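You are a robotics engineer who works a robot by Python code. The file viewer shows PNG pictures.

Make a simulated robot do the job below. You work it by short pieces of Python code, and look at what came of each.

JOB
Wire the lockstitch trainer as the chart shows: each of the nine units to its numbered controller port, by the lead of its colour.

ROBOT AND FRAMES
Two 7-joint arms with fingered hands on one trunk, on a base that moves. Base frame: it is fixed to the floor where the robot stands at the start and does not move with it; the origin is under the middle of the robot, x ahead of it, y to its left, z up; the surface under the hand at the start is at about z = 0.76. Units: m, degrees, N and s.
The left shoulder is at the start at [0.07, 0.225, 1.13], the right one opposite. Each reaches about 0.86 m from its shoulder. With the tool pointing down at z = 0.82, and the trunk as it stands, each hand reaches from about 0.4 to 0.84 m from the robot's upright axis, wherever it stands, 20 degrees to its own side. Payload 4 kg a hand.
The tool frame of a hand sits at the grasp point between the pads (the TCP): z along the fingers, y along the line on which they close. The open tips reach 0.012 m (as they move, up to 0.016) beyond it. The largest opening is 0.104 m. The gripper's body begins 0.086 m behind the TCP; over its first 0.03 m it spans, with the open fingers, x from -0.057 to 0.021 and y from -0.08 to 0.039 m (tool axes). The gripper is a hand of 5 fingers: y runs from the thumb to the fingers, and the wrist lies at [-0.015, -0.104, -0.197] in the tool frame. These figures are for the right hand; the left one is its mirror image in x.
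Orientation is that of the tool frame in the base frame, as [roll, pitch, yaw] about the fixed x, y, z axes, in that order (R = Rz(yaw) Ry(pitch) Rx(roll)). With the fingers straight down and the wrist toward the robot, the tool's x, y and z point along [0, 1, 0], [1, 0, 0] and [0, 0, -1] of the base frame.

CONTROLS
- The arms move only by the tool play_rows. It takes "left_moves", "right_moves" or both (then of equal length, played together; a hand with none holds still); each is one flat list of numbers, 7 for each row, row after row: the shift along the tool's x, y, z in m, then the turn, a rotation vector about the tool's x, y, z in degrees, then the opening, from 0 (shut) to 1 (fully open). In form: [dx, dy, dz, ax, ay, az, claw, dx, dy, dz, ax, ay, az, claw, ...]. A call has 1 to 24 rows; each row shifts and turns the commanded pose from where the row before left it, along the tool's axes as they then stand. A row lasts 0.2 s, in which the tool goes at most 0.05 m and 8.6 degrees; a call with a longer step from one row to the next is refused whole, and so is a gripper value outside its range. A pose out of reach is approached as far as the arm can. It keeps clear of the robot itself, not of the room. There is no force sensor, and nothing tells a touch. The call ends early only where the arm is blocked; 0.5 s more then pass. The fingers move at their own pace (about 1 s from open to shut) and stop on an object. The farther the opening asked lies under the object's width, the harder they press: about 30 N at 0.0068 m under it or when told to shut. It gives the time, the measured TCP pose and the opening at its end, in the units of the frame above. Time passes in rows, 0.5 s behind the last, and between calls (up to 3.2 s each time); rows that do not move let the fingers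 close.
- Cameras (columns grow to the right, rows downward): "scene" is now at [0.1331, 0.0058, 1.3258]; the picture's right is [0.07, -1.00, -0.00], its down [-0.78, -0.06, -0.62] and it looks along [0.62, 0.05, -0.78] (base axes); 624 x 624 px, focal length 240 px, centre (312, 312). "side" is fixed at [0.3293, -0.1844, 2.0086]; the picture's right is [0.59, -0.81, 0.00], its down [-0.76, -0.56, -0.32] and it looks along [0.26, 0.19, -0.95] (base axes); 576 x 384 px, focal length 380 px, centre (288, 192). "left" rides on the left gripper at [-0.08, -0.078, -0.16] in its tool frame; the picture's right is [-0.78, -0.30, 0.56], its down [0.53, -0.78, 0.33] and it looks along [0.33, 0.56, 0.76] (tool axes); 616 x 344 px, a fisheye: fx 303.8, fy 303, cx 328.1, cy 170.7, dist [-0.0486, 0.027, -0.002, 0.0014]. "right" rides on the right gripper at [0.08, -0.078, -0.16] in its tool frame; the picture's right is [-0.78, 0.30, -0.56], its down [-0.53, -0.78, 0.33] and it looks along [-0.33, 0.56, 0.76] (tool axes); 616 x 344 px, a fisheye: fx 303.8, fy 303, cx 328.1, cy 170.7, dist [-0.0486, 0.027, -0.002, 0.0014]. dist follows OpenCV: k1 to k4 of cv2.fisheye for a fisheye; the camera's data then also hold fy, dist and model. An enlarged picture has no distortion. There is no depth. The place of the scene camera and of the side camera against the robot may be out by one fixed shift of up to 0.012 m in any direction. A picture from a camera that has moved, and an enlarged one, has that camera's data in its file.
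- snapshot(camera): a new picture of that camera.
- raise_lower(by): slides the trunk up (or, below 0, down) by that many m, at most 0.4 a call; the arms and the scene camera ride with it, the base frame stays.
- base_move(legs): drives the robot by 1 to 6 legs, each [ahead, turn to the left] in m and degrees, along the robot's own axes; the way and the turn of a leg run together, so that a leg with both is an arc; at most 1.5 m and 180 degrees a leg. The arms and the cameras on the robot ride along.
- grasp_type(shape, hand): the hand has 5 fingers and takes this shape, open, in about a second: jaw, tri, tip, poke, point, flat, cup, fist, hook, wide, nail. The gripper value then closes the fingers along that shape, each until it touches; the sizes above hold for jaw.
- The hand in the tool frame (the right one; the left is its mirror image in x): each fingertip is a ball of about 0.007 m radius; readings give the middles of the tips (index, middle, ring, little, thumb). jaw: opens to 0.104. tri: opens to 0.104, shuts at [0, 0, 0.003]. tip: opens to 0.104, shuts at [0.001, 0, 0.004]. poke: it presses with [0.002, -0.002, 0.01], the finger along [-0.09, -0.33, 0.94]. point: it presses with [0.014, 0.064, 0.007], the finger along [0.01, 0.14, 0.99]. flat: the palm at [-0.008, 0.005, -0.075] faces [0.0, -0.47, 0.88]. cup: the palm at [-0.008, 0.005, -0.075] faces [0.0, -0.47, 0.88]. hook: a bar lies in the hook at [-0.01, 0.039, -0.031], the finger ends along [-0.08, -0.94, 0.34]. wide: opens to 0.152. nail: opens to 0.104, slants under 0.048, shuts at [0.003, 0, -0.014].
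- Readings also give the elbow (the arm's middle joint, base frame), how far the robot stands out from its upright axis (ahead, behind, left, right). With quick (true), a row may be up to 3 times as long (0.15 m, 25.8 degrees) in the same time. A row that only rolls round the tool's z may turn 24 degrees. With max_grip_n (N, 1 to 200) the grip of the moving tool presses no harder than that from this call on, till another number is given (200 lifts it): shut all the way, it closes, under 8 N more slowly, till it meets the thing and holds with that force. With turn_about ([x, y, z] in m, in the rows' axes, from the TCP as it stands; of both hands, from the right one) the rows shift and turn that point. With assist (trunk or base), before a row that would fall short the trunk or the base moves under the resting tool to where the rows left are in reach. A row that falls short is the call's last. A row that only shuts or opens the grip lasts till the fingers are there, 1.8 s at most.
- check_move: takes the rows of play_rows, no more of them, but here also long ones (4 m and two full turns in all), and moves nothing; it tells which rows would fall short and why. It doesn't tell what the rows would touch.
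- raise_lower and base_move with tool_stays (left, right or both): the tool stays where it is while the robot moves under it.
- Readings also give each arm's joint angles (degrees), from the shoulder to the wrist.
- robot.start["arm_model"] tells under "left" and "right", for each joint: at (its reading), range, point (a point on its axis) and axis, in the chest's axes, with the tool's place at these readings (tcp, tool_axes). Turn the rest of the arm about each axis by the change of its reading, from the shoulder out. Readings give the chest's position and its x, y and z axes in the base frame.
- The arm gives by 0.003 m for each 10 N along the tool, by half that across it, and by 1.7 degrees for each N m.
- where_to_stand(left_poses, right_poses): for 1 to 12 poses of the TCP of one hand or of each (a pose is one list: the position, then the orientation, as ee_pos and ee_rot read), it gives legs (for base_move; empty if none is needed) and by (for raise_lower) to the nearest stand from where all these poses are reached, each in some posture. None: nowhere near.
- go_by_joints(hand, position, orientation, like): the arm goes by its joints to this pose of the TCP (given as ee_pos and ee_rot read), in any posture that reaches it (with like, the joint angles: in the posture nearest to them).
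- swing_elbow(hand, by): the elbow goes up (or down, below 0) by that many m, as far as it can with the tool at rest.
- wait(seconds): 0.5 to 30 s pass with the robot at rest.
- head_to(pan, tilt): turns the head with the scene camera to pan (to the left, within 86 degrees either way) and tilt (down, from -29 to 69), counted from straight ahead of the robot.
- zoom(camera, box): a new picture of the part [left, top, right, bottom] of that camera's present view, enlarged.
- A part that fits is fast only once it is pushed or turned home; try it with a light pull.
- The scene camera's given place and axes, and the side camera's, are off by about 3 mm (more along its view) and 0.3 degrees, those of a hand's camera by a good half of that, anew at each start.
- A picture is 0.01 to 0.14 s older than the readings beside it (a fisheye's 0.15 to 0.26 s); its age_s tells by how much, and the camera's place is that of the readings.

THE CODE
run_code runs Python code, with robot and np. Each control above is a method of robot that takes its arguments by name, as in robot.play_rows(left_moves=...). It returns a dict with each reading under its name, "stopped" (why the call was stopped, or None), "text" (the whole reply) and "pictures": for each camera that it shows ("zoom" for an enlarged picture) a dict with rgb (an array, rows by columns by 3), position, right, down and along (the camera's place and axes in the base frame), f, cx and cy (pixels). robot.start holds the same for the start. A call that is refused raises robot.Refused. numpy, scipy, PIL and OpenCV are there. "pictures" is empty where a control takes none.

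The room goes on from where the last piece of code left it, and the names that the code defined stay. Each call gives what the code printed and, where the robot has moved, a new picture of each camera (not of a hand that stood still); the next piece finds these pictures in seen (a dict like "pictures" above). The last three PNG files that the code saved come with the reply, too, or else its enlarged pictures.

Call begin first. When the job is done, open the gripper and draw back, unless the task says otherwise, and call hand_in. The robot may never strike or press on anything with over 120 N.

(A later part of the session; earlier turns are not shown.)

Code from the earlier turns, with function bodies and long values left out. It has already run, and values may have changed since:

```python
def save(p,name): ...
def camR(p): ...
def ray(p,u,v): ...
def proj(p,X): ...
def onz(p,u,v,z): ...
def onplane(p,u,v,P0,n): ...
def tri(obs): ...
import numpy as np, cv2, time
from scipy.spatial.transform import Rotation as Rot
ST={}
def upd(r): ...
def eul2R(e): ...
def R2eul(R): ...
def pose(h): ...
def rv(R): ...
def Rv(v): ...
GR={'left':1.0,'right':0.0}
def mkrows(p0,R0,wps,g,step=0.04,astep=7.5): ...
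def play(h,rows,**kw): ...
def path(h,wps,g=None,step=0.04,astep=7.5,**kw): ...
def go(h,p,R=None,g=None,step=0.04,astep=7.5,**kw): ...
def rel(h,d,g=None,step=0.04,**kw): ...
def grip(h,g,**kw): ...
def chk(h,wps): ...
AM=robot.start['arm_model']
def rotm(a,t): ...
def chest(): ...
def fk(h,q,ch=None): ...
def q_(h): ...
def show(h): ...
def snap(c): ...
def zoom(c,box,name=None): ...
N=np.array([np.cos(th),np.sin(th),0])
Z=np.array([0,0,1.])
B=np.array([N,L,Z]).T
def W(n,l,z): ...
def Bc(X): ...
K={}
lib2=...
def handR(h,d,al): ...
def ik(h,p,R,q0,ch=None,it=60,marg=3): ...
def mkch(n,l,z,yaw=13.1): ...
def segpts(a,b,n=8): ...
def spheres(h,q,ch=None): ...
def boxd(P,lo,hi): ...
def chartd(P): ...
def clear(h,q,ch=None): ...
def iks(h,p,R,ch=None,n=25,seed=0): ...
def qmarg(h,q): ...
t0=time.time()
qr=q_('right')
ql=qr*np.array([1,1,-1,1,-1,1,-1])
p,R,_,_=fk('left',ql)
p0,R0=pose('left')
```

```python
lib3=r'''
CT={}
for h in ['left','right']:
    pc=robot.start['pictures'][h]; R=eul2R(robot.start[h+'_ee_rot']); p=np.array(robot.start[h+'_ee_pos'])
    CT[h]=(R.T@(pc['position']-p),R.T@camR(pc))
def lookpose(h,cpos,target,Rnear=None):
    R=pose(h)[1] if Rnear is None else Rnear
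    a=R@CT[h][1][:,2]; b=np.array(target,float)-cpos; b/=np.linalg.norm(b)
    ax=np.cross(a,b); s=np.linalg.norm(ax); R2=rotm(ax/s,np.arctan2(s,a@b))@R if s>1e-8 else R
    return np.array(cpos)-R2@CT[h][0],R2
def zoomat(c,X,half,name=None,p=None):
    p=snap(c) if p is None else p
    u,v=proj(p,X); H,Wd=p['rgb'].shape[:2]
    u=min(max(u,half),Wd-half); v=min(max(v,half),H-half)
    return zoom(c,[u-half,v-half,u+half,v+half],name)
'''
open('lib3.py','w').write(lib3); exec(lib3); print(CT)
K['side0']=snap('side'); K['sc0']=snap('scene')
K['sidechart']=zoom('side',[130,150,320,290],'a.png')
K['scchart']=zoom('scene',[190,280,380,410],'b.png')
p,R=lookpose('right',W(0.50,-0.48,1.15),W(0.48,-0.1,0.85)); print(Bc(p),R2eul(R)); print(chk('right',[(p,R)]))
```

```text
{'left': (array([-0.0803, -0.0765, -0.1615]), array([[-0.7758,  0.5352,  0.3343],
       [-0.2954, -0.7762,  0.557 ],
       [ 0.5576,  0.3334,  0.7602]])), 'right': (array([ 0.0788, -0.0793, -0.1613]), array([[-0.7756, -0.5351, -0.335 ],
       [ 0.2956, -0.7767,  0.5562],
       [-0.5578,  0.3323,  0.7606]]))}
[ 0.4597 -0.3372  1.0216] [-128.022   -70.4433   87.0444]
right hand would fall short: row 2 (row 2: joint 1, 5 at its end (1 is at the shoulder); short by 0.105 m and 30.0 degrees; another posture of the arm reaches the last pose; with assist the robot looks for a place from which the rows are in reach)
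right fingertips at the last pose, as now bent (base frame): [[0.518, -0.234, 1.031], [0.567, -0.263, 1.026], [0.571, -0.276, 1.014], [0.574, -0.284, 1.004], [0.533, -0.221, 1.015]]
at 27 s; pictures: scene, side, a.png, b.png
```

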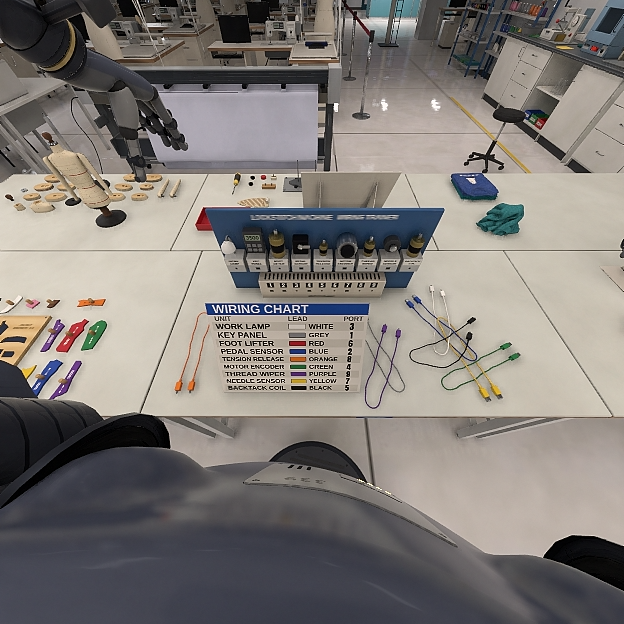

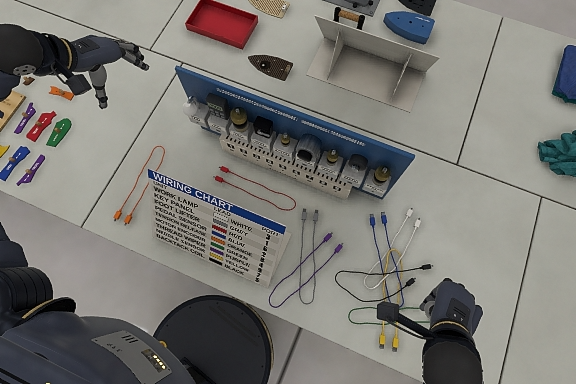

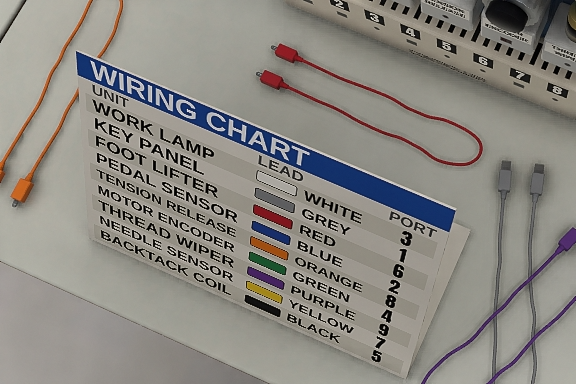

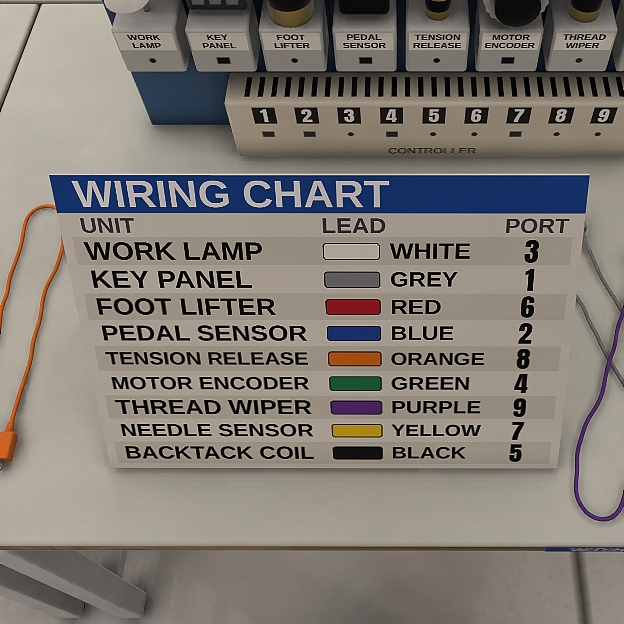

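```python
a,b=K['sidechart'],K['scchart']
for nme,o in dict(TL=[(a,76,51),(b,49,175)],TR=[(a,455,209),(b,590,175)],BL=[(a,94,241),(b,114,467)],BR=[(a,408,378),(b,558,467)]).items():
    X,e=tri(o); print(nme,Bc(X),e)
print('foot BRback',Bc(onz(a,470,228,0.765)))
p0,R0=pose('right')
R=Rv([0,0,75])@R0; p=W(0.52,-0.36,1.1)
print(chk('right',[(p,R)]))
R=Rv([0,0,60])@R0
print(chk('right',[(p,R)]))
```

```text
TL [0.4927 0.2569 1.0412] [0.0003 0.0003]
TR [ 0.4929 -0.1569  1.0406] [0.0003 0.0003]
BL [0.3445 0.248  0.7942] [0.0023 0.0023]
BR [ 0.3476 -0.1587  0.7817] [0.001 0.001]
foot BRback [ 0.5395 -0.1549  0.765 ]
every row is in reach
right fingertips at the last pose, as now bent (base frame): [[0.579, -0.244, 1.105], [0.596, -0.235, 1.159], [0.611, -0.243, 1.167], [0.622, -0.247, 1.172], [0.596, -0.224, 1.105]]
every row is in reach
right fingertips at the last pose, as now bent (base frame): [[0.577, -0.241, 1.105], [0.595, -0.237, 1.159], [0.607, -0.248, 1.167], [0.617, -0.255, 1.172], [0.598, -0.227, 1.105]]
at 27 s; pictures: scene, side
```

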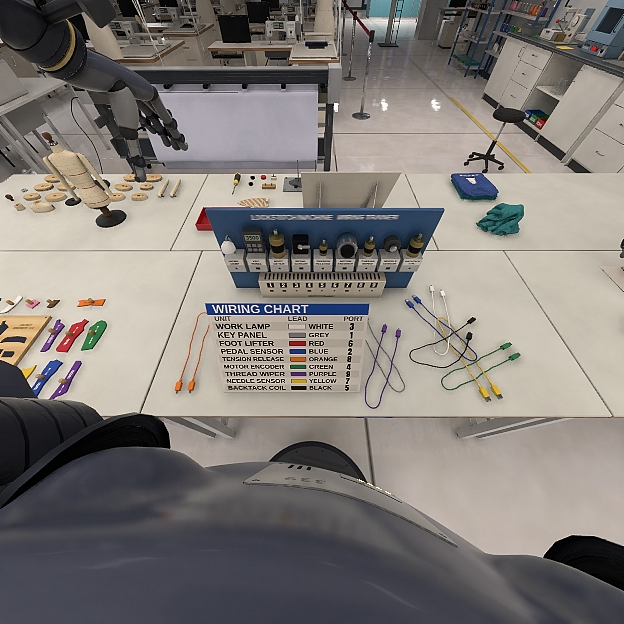

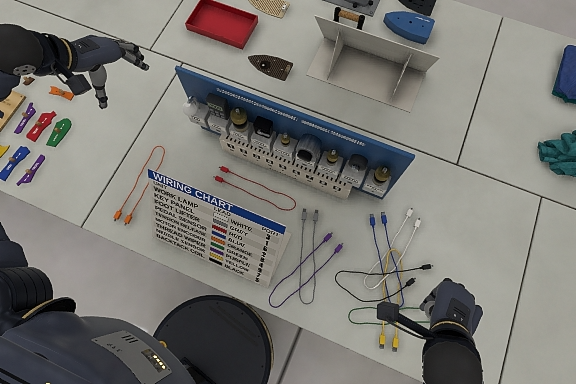

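```python
p0,R0=pose('right')
R=Rv([0,0,110])@R0; p=W(0.55,-0.36,1.05)
print(chk('right',[(p,R)]))
r=go('right',p,R); show('right')
K['r2']=snap('right')
K['r2z']=zoom('right',[160,20,460,320],'a.png')
```

```text
right hand would fall short: row 2 (row 2: joint 1, 5 at its end (1 is at the shoulder); short by 0.063 m and 24.0 degrees; another posture of the arm reaches the last pose; with assist the robot looks for a place from which the rows are in reach)
right fingertips at the last pose, as now bent (base frame): [[0.616, -0.239, 1.055], [0.625, -0.222, 1.109], [0.641, -0.221, 1.117], [0.653, -0.217, 1.122], [0.619, -0.214, 1.055]]
right pos [0.5925, -0.2599, 1.1005] rot [-179.9, 0.4, 175.2] w 0.0001 q [-66.8, 140.7, 38.7, 70.5, 163.2, -57.6, -90.3] elb [0.321, -0.4264, 1.4203] chest [-0.0002, -0.0009, 1.3302]
at 30 s; pictures: scene, right, side, a.png
```

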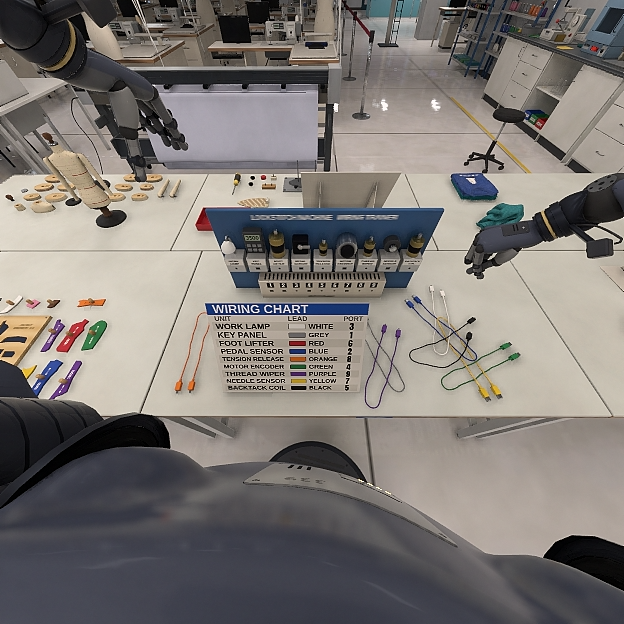

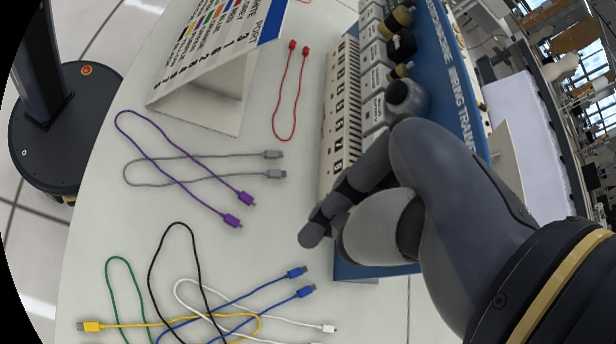

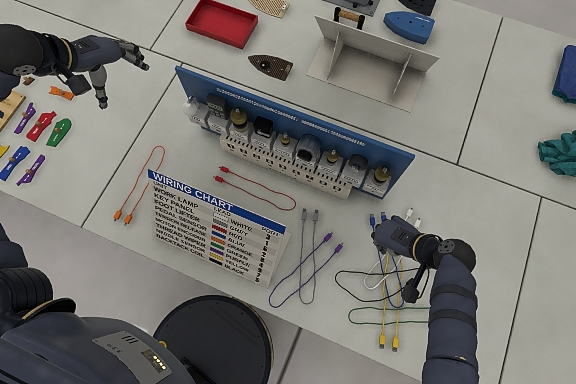

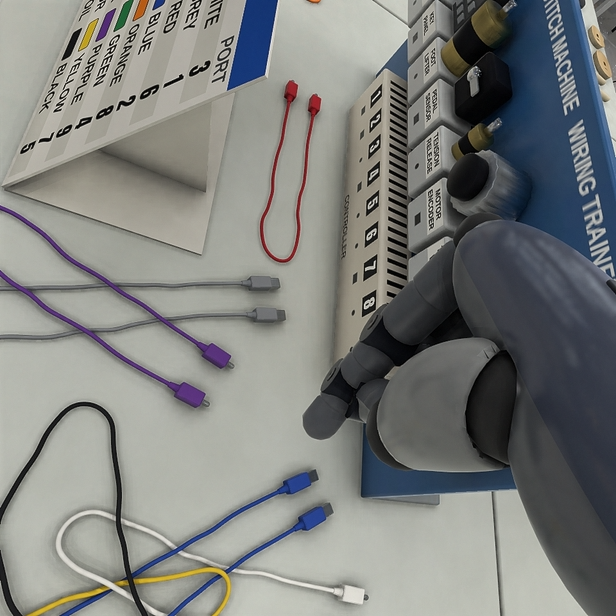

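```python
Rd=eul2R([180,0,90])
print(chk('right',[([0.5,-0.40,1.2],Rd)]))
go('right',[0.5,-0.40,1.2],Rd); show('right')
s=K['sc0']
for nme,uv in dict(obow=(105,302),gbow=(106,323),oloop=(203,313),oplug=(178,389),seamL=(203,251),seamL2=(141,413),boardL=(222,288),tray=(197,230),manq=(112,225),rightobj=(612,270),boardR=(410,286)).items(): print(nme,Bc(onz(s,*uv,0.768)))
Rc=B@np.array([[0,1,0],[0.866,0,-0.5],[-0.5,0,-0.866]]).T
u_,s_,vt=np.linalg.svd(Rc); Rc=u_@vt
pg=W(0.483,0.05,1.021)
print(chk('left',[(pg-0.1*Rc[:,2],Rc),(pg,Rc),(pg+[0,0,0.1],Rc),(W(0.5,0.55,1.12),Rc),(W(0.72,0.68,1.12),Rc),(W(0.72,0.68,1.02),Rc)]))
```

```text
every row is in reach
right fingertips at the last pose, as now bent (base frame): [[0.486, -0.394, 1.205], [0.499, -0.407, 1.259], [0.495, -0.423, 1.267], [0.494, -0.435, 1.272], [0.509, -0.405, 1.205]]
right pos [0.4973, -0.3976, 1.2013] rot [-179.7, 0.2, 90.0] w 0.0001 q [-12.3, 144.0, -13.2, 114.3, 125.1, -14.5, 17.5] elb [0.1455, -0.421, 1.5834] chest [0.001, 0.0004, 1.3292]
obow [0.707  0.8071 0.768 ]
gbow [0.6085 0.7547 0.768 ]
oloop [0.6534 0.4054 0.768 ]
oplug [0.3631 0.4083 0.768 ]
seamL [1.007  0.4972 0.768 ]
seamL2 [0.2922 0.4953 0.768 ]
boardL [0.7793 0.3596 0.768 ]
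tray [1.1651 0.5686 0.768 ]
manq [1.2072 1.0183 0.768 ]
rightobj [ 0.8806 -1.327   0.768 ]
boardR [ 0.7891 -0.42    0.768 ]
left hand would fall short: row 5, 6 (row 5: the arm is stretched; short by 0.145 m and 0.0 degrees; no clear posture reaches the last pose from here; with assist the robot looks for a place from which the rows are in reach)
left fingertips at the last pose, as now bent (base frame): [[0.598, 0.83, 0.991], [0.594, 0.847, 0.99], [0.593, 0.864, 0.993], [0.596, 0.88, 1.011], [0.498, 0.813, 1.05]]
at 33 s; pictures: scene, right, side
```

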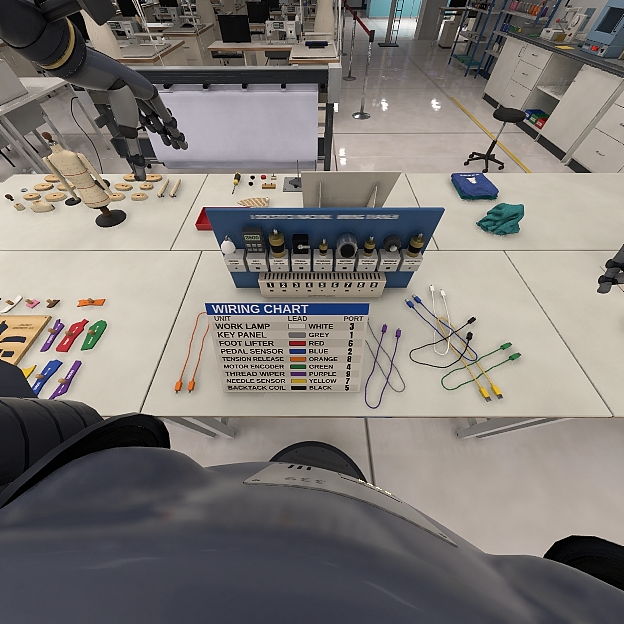

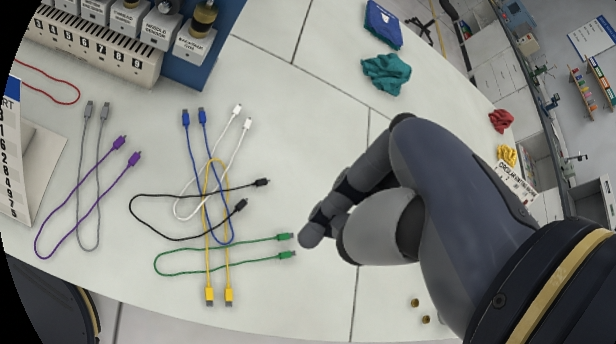

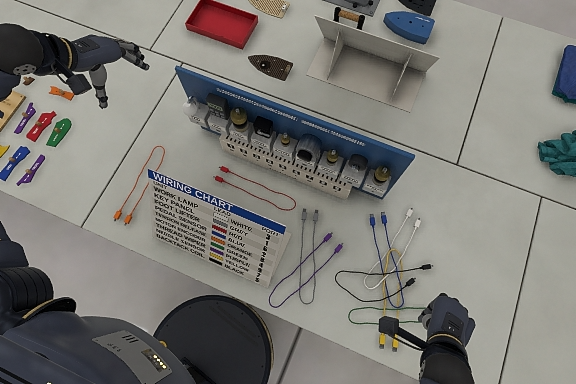

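```python
upd(robot.grasp_type(shape='tri',hand='left')); GR['left']=1.0
r=path('left',[(W(0.54,0.2,1.2),Rc),(pg-0.05*Rc[:,2],Rc)],g=0.5); show('left'); print(Bc(pose('left')[0]))
zoomat('left',pg,90,'a.png');
```

```text
left pos [0.485, 0.162, 1.0646] rot [-150.1, -0.1, 103.1] w 0.0515 q [81.0, 43.5, -85.8, 104.3, 76.4, -87.8, 73.7] elb [0.3205, 0.4386, 1.2919] chest [0.0006, 0.0007, 1.3289]
[0.5091 0.0479 1.0646]
at 36 s; pictures: scene, left, side, a.png
```

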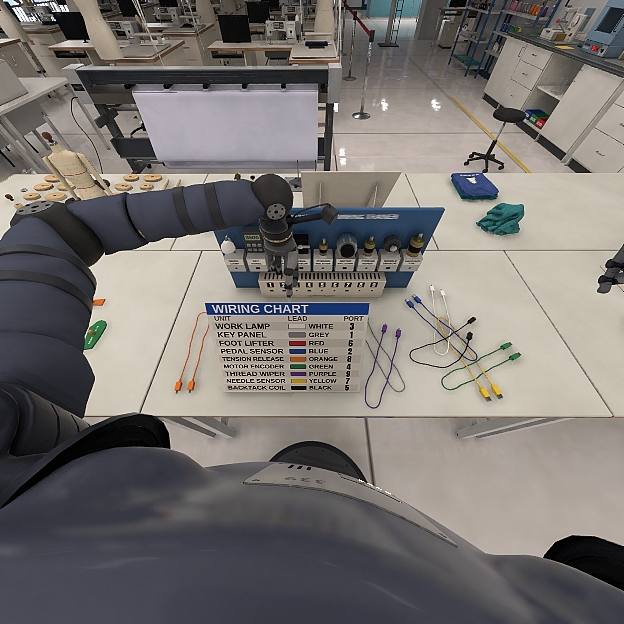

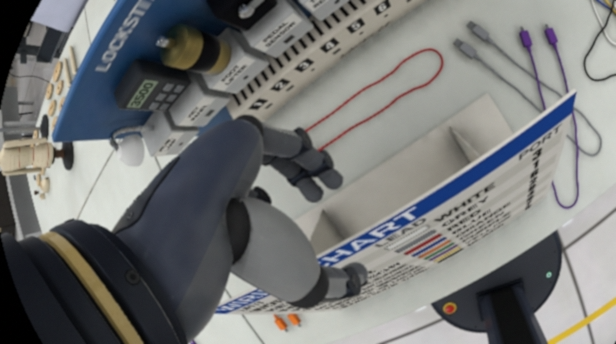

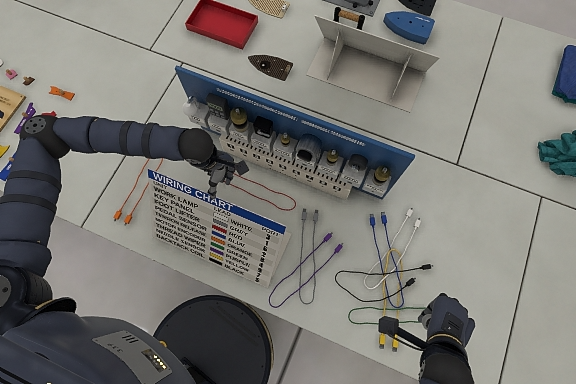

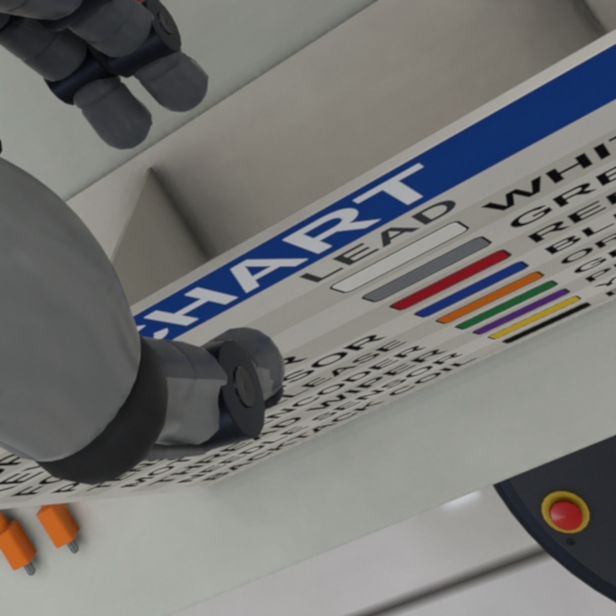

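```python
z=zoomat('left',pg,90)
for uv in [(300,227),(610,46),(145,313)]: print(Bc(onz(z,*uv,1.041)))
go('left',pg,Rc,step=0.02); show('left')
grip('left',0.0,max_grip_n=12); show('left'); print(ST['left_fingertips'])
K['ch_a']=zoom('side',[130,150,320,290],'a.png')
```

```text
[0.4919 0.0328 1.041 ]
[ 0.4927 -0.047   1.041 ]
[0.4924 0.0814 1.041 ]
left pos [0.4595, 0.1588, 1.0223] rot [-150.2, 0.0, 103.2] w 0.0515 q [77.2, 45.1, -89.2, 108.8, 71.7, -83.5, 77.8] elb [0.3108, 0.4436, 1.2737] chest [0.0007, 0.0006, 1.3297]
left pos [0.4596, 0.1588, 1.022] rot [-150.2, 0.0, 103.1] w 0.0029 q [77.2, 45.1, -89.2, 108.8, 71.7, -83.5, 77.8] elb [0.3108, 0.4436, 1.2737] chest [0.0008, 0.0007, 1.3297]
[[-0.0094, 0.0107, 0.0026], [0.0078, 0.0098, 0.0044], [0.0247, -0.0069, -0.06], [0.0358, -0.0084, -0.0651], [0.0, -0.003, 0.0013]]
at 40 s; pictures: scene, left, side, a.png
```

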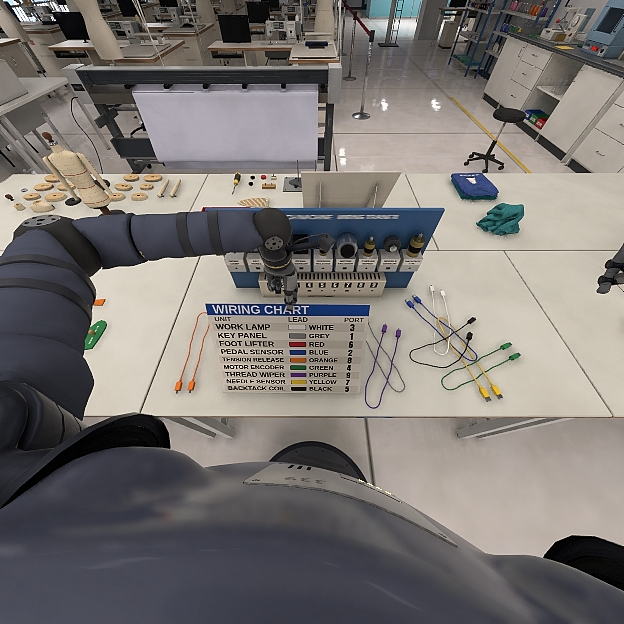

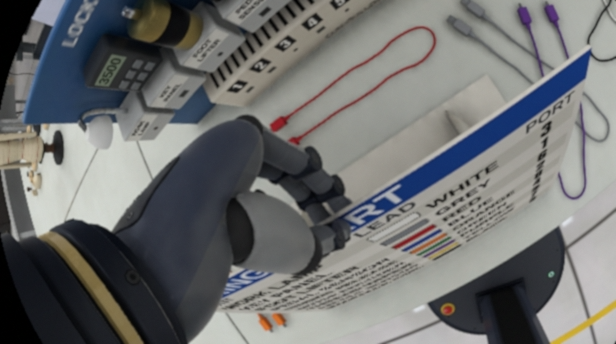

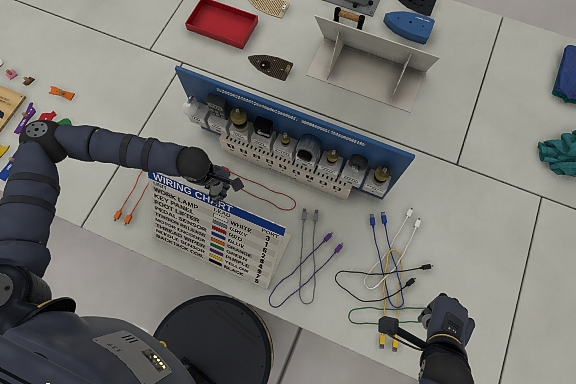

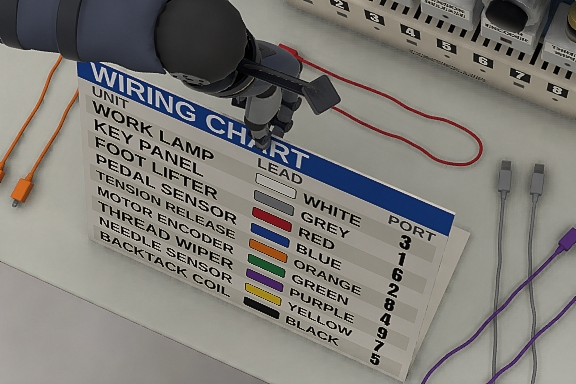

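```python
grip('left',0.0,max_grip_n=30)
rel('left',[0,0,0.03],step=0.006); show('left'); print(ST['left_fingertips'])
zoom('side',[130,150,320,290],'a.png');
```

```text
left pos [0.4604, 0.159, 1.0514] rot [-149.8, 0.2, 103.0] w 0.0024 q [79.7, 45.5, -87.1, 109.7, 74.9, -86.6, 77.5] elb [0.3105, 0.4468, 1.2867] chest [0.001, 0.0007, 1.3297]
[[-0.0034, 0.0084, 0.002], [0.0082, 0.0085, 0.003], [0.0245, -0.004, -0.0658], [0.0369, -0.0045, -0.0706], [0.0009, -0.0033, 0.0028]]
at 42 s; pictures: scene, left, side, a.png
```

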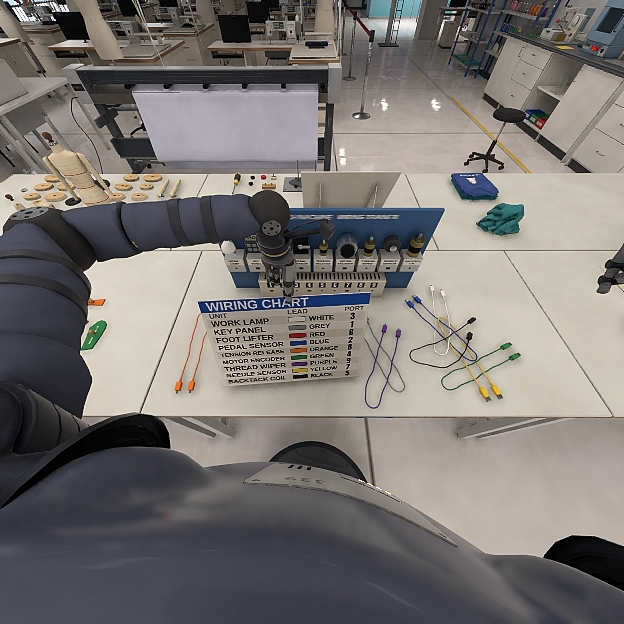

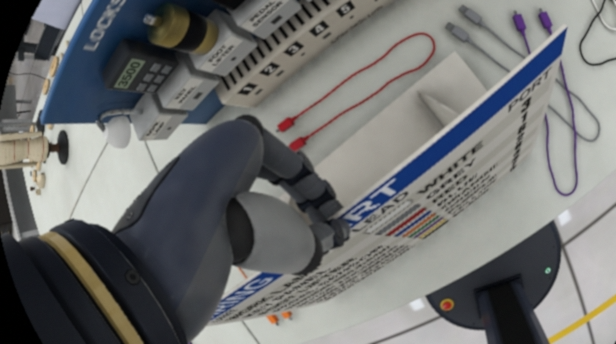

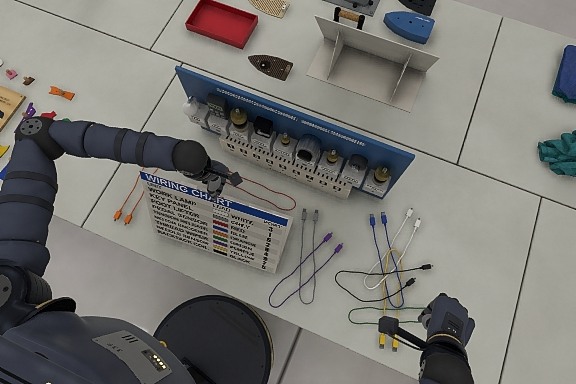

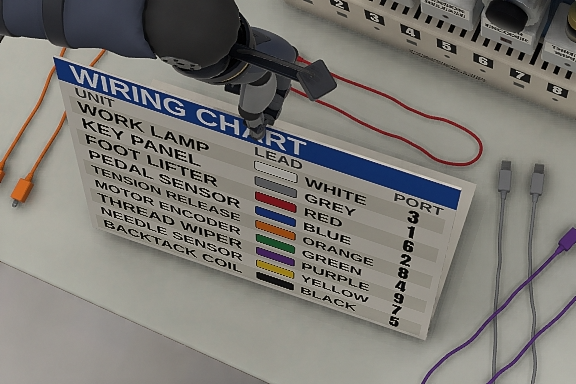

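```python
K['ch_b']=zoom('side',[130,150,320,290]); K['ch_c']=zoom('scene',[190,280,380,410],'b.png')
p0,R0=pose('left')
for n,l,yw in [(0.55,0.63,90),(0.58,0.63,90),(0.55,0.63,-90)]:
    R1=Rv([0,0,yw])@R0
    print(n,l,yw,chk('left',[(p0+[0,0,0.05],R0),(W(0.47,0.45,1.10),R0),(W(n,l,1.10),R1),(W(n,l,1.02),R1)]))
s=K['side0']
for uv in [(72,122),(55,148),(45,156),(74,96),(165,150),(131,222)]: print(uv,Bc(onz(s,*uv,0.77)))
```

```text
0.55 0.63 90 every row is in reach
left fingertips at the last pose, as now bent (base frame): [[0.393, 0.745, 1.015], [0.382, 0.743, 1.015], [0.36, 0.761, 1.081], [0.348, 0.76, 1.085], [0.392, 0.735, 1.022]]
0.58 0.63 90 every row is in reach
left fingertips at the last pose, as now bent (base frame): [[0.422, 0.752, 1.015], [0.411, 0.749, 1.015], [0.389, 0.768, 1.081], [0.377, 0.767, 1.085], [0.421, 0.742, 1.022]]
0.55 0.63 -90 every row is in reach
left fingertips at the last pose, as now bent (base frame): [[0.39, 0.732, 1.015], [0.401, 0.734, 1.015], [0.422, 0.715, 1.081], [0.434, 0.717, 1.085], [0.391, 0.742, 1.022]]
(72, 122) [0.6044 0.7486 0.77  ]
(55, 148) [0.4914 0.7456 0.77  ]
(45, 156) [0.451  0.7603 0.77  ]
(74, 96) [0.701  0.8037 0.77  ]
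(165, 150) [0.6396 0.379  0.77  ]
(131, 222) [0.3619 0.3541 0.77  ]
at 42 s; pictures: scene, side, b.png
```

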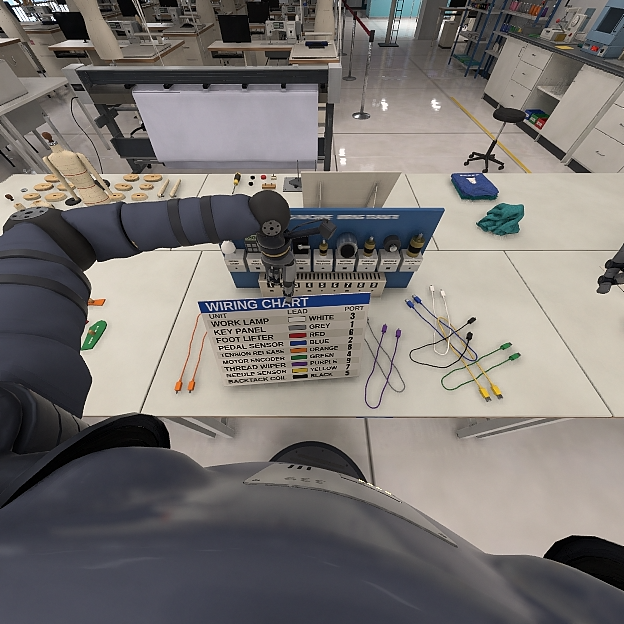

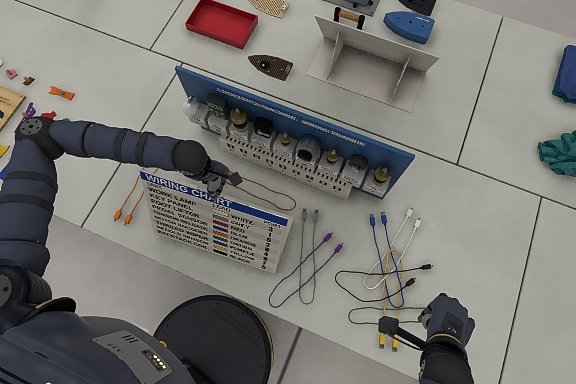

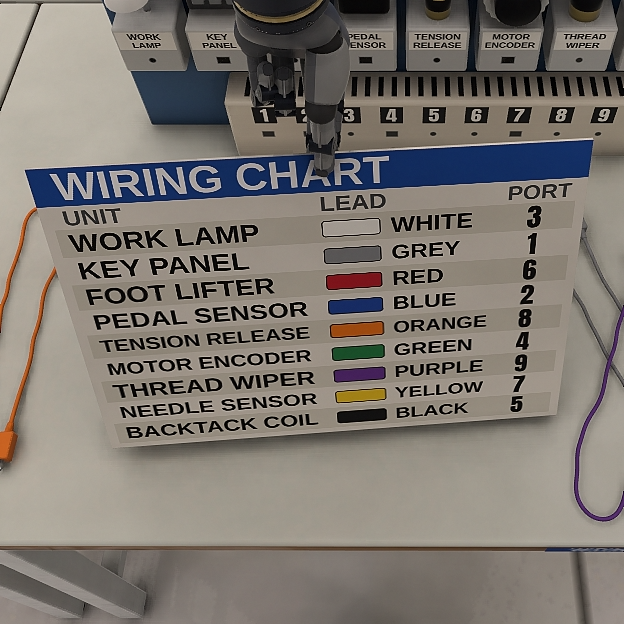

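```python
p0,R0=pose('left'); R1=Rv([0,0,86])@R0
path('left',[(p0+[0,0,0.05],R0),(W(0.46,0.45,1.10),R0),(W(0.50,0.55,1.10),Rv([0,0,50])@R0),(W(0.58,0.62,1.10),R1)],step=0.015,astep=3.5); show('left'); print(ST['left_fingertips'])
upd(robot.head_to(pan=50,tilt=50));
```

```text
left pos [0.4226, 0.7361, 1.1003] rot [-150.2, 0.3, -171.1] w 0.0011 q [82.1, 76.3, -78.4, 40.3, 79.7, -87.5, 62.8] elb [0.167, 0.5401, 1.32] chest [-0.0004, 0.0001, 1.33]
[[-0.0099, 0.0097, 0.0022], [0.0092, 0.0089, 0.0033], [0.0245, -0.004, -0.0658], [0.0369, -0.0045, -0.0706], [-0.0007, -0.0032, 0.0021]]
at 57 s; pictures: scene, left, side
```

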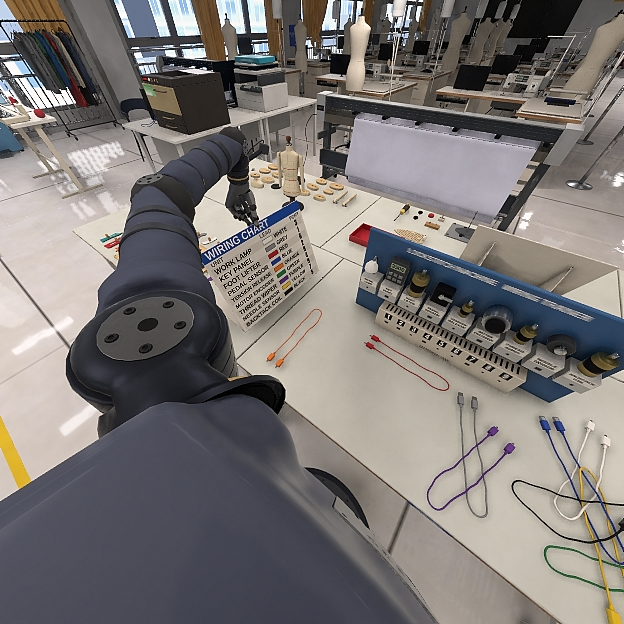

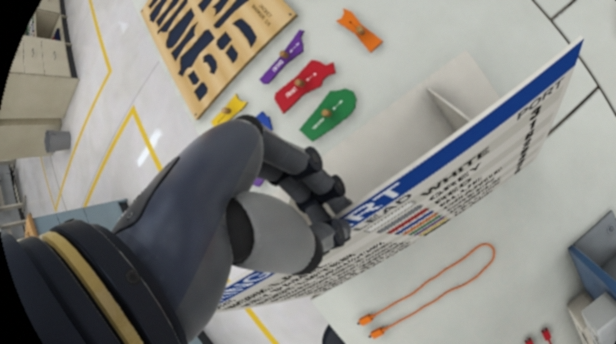

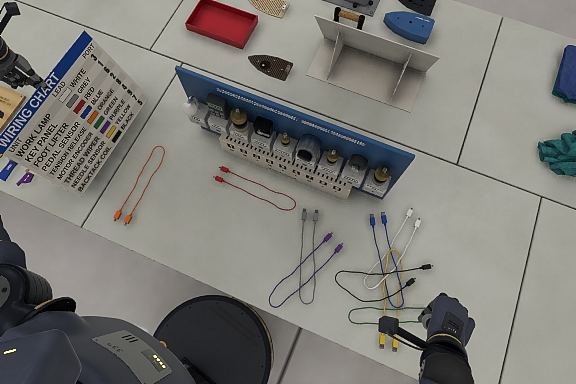

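```python
p0,R0=pose('left'); R1=Rv([0,0,3])@R0
path('left',[(W(0.58,0.595,1.06),R1),(W(0.58,0.595,1.038),R1),(W(0.58,0.612,1.028),R1),(W(0.58,0.62,1.0215),R1)],step=0.005,astep=2); show('left'); print(ST['left_fingertips'])
zoom('side',[0,20,190,220],'a.png');
```

```text
left pos [0.4244, 0.7351, 1.0232] rot [-149.8, 0.5, -168.0] w 0.0 q [71.6, 73.3, -82.4, 35.8, 89.1, -76.5, 64.9] elb [0.1791, 0.5346, 1.2954] chest [-0.0002, 0.0002, 1.3317]
[[-0.0111, 0.0107, 0.0045], [0.0069, 0.0079, 0.0028], [0.0245, -0.004, -0.0658], [0.0369, -0.0045, -0.0706], [-0.0027, -0.0017, 0.0016]]
at 62 s; pictures: scene, left, side, a.png
```

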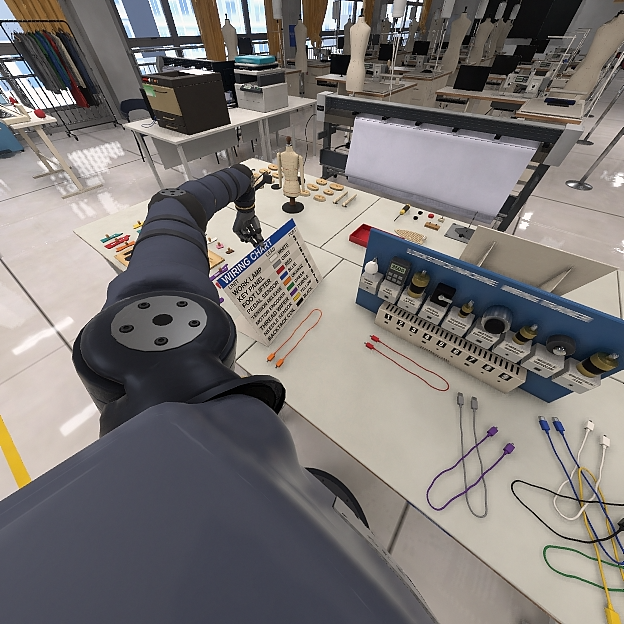

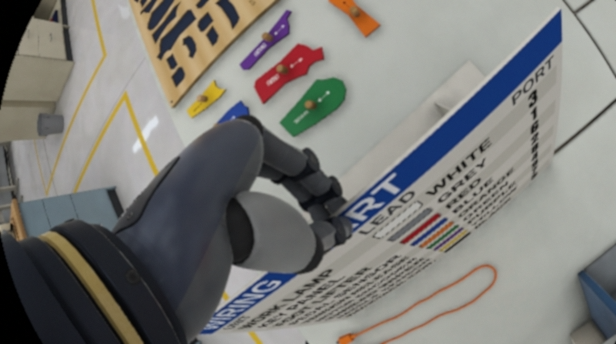

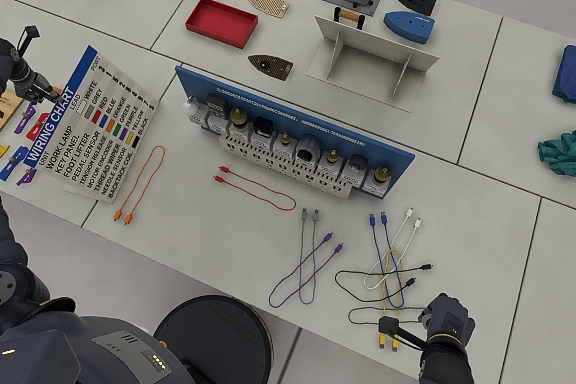

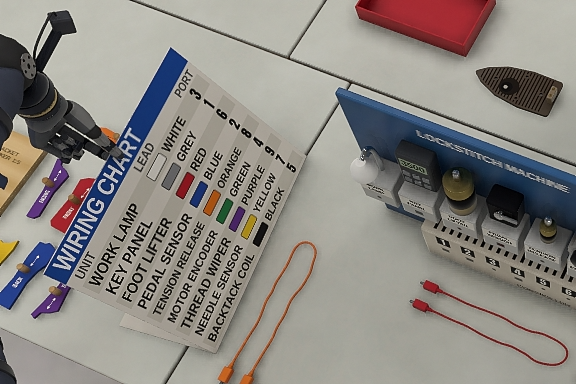

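```python
K['chart_park_pose']=pose('left'); K['chart_park_q']=q_('left')
grip('left',0.5); p0,R0=pose('left')
wp=[(p0-0.02*R0[:,2]+[0,0,0.015],R0),(p0+[0,0,0.11],R0),(W(0.5,0.45,1.2),Rv([0,0,-45])@R0),(W(0.48,0.3,1.2),Rv([0,0,13])@Rd)]
print(chk('left',wp))
path('left',wp[:2],step=0.015); path('left',wp[2:]); show('left')
upd(robot.head_to(pan=13,tilt=55));
```

```text
every row is in reach
left fingertips at the last pose, as now bent (base frame): [[0.436, 0.4, 1.196], [0.432, 0.417, 1.196], [0.389, 0.424, 1.256], [0.385, 0.434, 1.262], [0.368, 0.393, 1.197]]
left pos [0.4002, 0.4006, 1.2016] rot [179.7, 0.1, 103.4] w 0.0514 q [92.3, 99.0, -76.6, 134.2, 72.4, -76.9, 50.2] elb [0.0366, 0.5574, 1.3328] chest [0.0009, 0.0007, 1.3305]
at 72 s; pictures: scene, left, side
```

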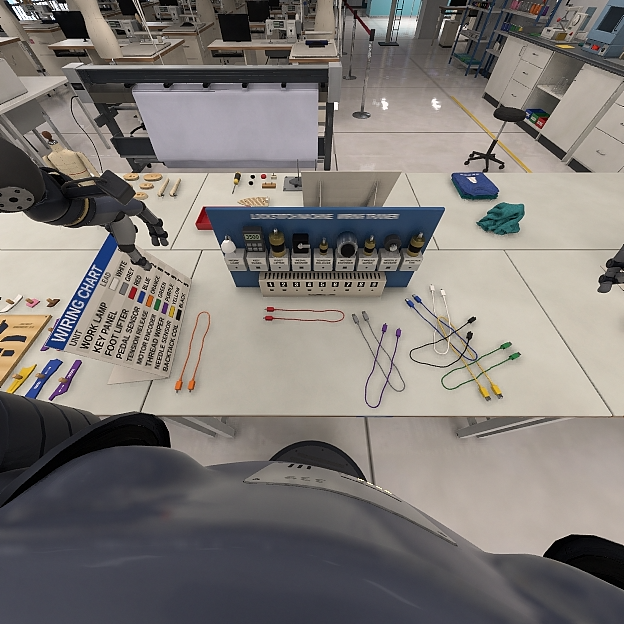

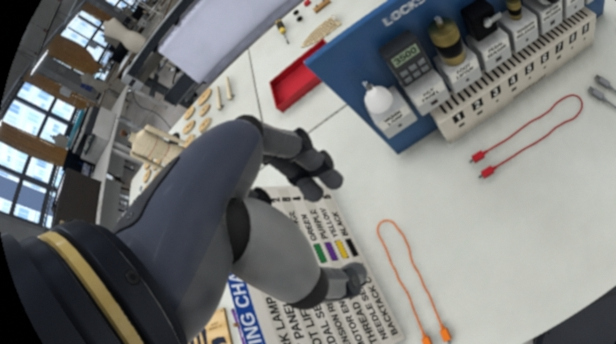

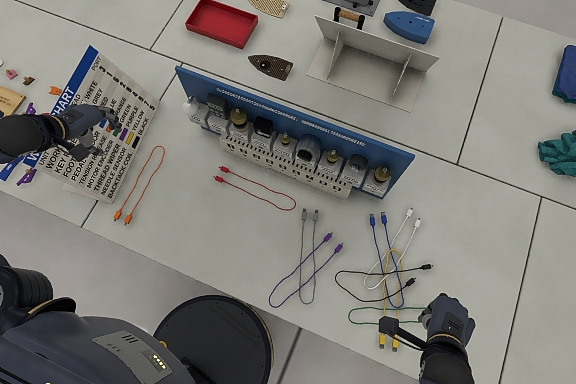

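```python
upd(robot.base_move(legs=[[0,13]])); print(ST['robot x, y, heading'],ST['stands out']); show('left'); show('right')
upd(robot.head_to(pan=-15,tilt=35))
grip('right',0.17)
sc=snap('scene'); tgt=W(0.52,-0.15,1.2); v=tgt-sc['position']; v/=np.linalg.norm(v)
x=np.cross(Z,v); x/=np.linalg.norm(x); Rp=np.array([x,v,np.cross(x,v)]).T
print(R2eul(Rp)); t=chk('right',[(tgt,Rp)]); print(t)
if t.startswith('every'):
    go('right',tgt,Rp); show('right'); print(ST['right_fingertips'])
    K['prof']=zoomat('scene',tgt-0.04*Rp[:,2],55,'a.png')
```

```text
[0.0017, -0.0018, 12.9] [0.542, 0.27, 0.623, 0.494]
left pos [0.3006, 0.4794, 1.1998] rot [179.6, 0.1, 116.3] w 0.0514 q [92.0, 99.0, -76.6, 134.3, 72.3, -76.8, 50.4] elb [-0.0855, 0.552, 1.3332] chest [0.0003, 0.0014, 1.3306]
right pos [0.5738, -0.276, 1.2031] rot [-179.8, 0.2, 102.9] w 0.0001 q [-12.1, 143.2, -12.7, 114.2, 123.0, -15.3, 19.0] elb [0.2351, -0.3832, 1.5835] chest [0.0003, 0.0014, 1.3306]
[-138.2995    0.       84.7984]
right hand would fall short: row 1 (row 1: joint 1, 2 at its end (1 is at the shoulder); short by 0.003 m and 1.0 degrees; another posture of the arm reaches the last pose; with assist the robot looks for a place from which the rows are in reach)
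right fingertips at the last pose, as now bent (base frame): [[0.547, -0.029, 1.188], [0.568, -0.04, 1.238], [0.568, -0.056, 1.247], [0.571, -0.068, 1.252], [0.524, -0.027, 1.21]]
at 76 s; pictures: scene, right, left, side
```

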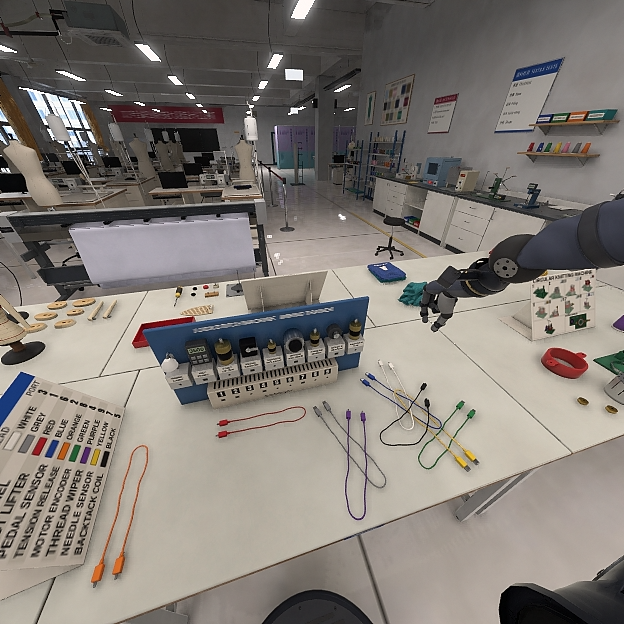

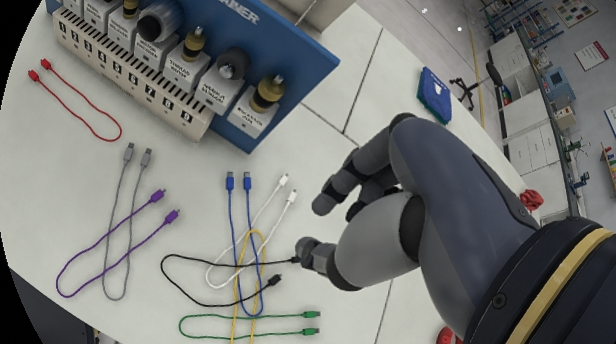

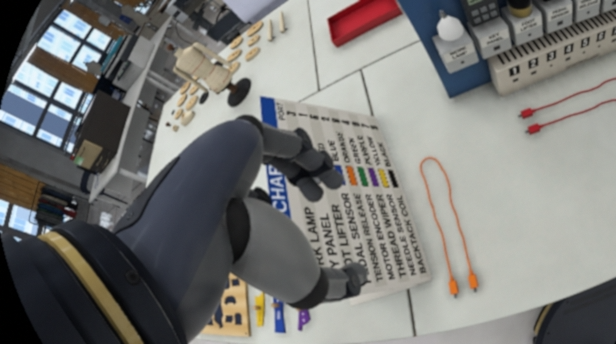

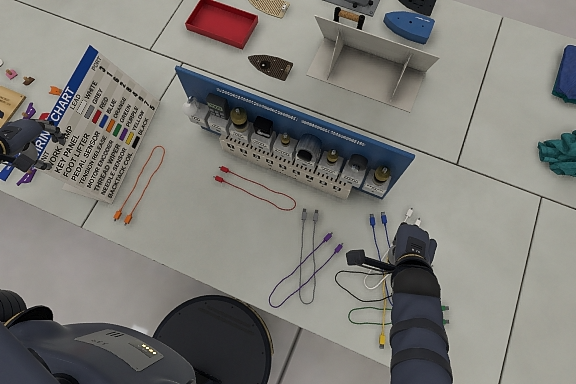

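```python
import itertools
ch0=(np.zeros(3),np.eye(3)); q=np.array([50,40,-30,90,40,-30,20.]); pr,Rr,_,_=fk('right',q,ch0); Mi=np.diag([1,-1,1.])
for s in itertools.product([1,-1],repeat=4):
    sg=np.array([1,1,s[0],1,s[1],s[2],s[3]]); pl,Rl,_,_=fk('left',q*sg,ch0)
    if np.linalg.norm(pl-Mi@pr)<0.01: print(sg,pl,pr,rv(Rl.T@(Mi@Rr@np.diag([-1,1,1.]))))
def chartd(P):
    return boxd(P,[0.36,0.47,0.76],[0.80,0.70,1.045])
for n0,z0 in [(0.0,1.2),(0.1,1.2),(0.1,1.3)]:
  for l,z in [(-0.24,0.815),(-0.05,0.815),(0.14,0.815),(-0.35,0.94),(0.25,0.94)]:
    ch=mkch(n0,0,z0); out=[]
    for h in['right','left']:
        sol=iks(h,W(0.68,l,z),handR(h,N,42),ch,n=24)
        sol=[q for q in sol if min(clear(h,q,ch))>0.02]
        if sol:
            q=max(sol,key=lambda q:qmarg(h,q)); out.append(f"{h} {np.round(q).astype(int)} m{qmarg(h,q):.0f}")
        else: out.append(h+' none')
    print(n0,z0,l,z,*out)
```

```text
[1 1 1 1 1 1 1] [ 0.7439  0.2409 -0.0619] [ 0.744  -0.2405 -0.0619] [ 0.0097 -0.0047  0.0112]
0.0 1.2 -0.24 0.815 right [ 33  11 -35  74 -25 -84 134] m31 left none
0.0 1.2 -0.05 0.815 right [ 43 -12 -44  49 147  89 -34] m11 left none
0.0 1.2 0.14 0.815 right none left [ 40   3 -48  65 -23 -90 143] m25
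0.0 1.2 -0.35 0.94 right [ 32   2   1  89 -35 -81  95] m25 left none
0.0 1.2 0.25 0.94 right none left [ 38  11 -28  88 -25 -97 118] m18
0.1 1.2 -0.24 0.815 right [ 10  -1 -15  98 -45 -81 116] m22 left none
0.1 1.2 -0.05 0.815 right [ 27  -7 -47  78 141 102 -38] m13 left [  62  -14 -100   56 -156  105    1] m8
0.1 1.2 0.14 0.815 right none left [ 25   8 -47  90 149 101 -39] m14
0.1 1.2 -0.35 0.94 right [ 18  -1   5 113 -36 -86  87] m22 left none
0.1 1.2 0.25 0.94 right none left [ 19   0 -15 111 138  97 -78] m18
0.1 1.3 -0.24 0.815 right [  9   0 -16  81 -49 -69 131] m23 left none
0.1 1.3 -0.05 0.815 right [ 30  -5 -58  59 150  92 -20] m14 left none
0.1 1.3 0.14 0.815 right none left [ 21   4 -45  72 144  87 -30] m20
0.1 1.3 -0.35 0.94 right [ 11  21 -15 103 -24 -84 119] m31 left none
0.1 1.3 0.25 0.94 right none left [ 11   0 -14 101 -44 -83 112] m23
at 76 s; pictures: none, as the robot has not moved
```

```python
s=K['sc0']
for uv in [(232,433),(214,437),(458,432),(465,437)]: print(uv,Bc(onz(s,*uv,0.0)))
def bestq(h,p,R,ch=None,n=30,pref=None,cl=0.02):
    sol=[q for q in iks(h,p,R,ch,n=n) if min(clear(h,q,ch))>cl]
    if pref is not None: sol=[q for q in sol if pref(q)]
    return max(sol,key=lambda q:qmarg(h,q)) if sol else None
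p=W(0.5,-0.35,1.17); R=handR('right',N,42)
q=bestq('right',p,R,pref=lambda q:q[5]<0); print(q,qmarg('right',q),Bc(fk('right',q)[2][3]))
def gj(h,p,R,q=None):
    kw={} if q is None else {'like':[float(x) for x in q]}
    r=upd(robot.go_by_joints(hand=h,position=[float(x) for x in p],orientation=[float(x) for x in R2eul(R)],**kw)); show(h); return r
gj('right',p,R,q)
upd(robot.head_to(pan=-10,tilt=50));
```

```text
(232, 433) [0.3508 0.4463 0.    ]
(214, 437) [0.3305 0.5446 0.    ]
(458, 432) [ 0.3542 -0.8497  0.    ]
(465, 437) [ 0.3285 -0.8804 -0.    ]
[ 23.7308 -10.9798   9.7655 133.5606 -43.5392 -99.4744  63.4053] 10.439426856149055 [ 0.2177 -0.1672  1.04  ]
right pos [0.5664, -0.2266, 1.1697] rot [-179.9, -41.8, 12.9] w 0.0165 q [57.0, 63.3, -57.7, 133.5, 26.5, -115.4, 150.9] elb [0.3198, -0.4532, 1.2531] chest [-0.0001, 0.0004, 1.3279]
at 81 s; pictures: scene, right, side
```

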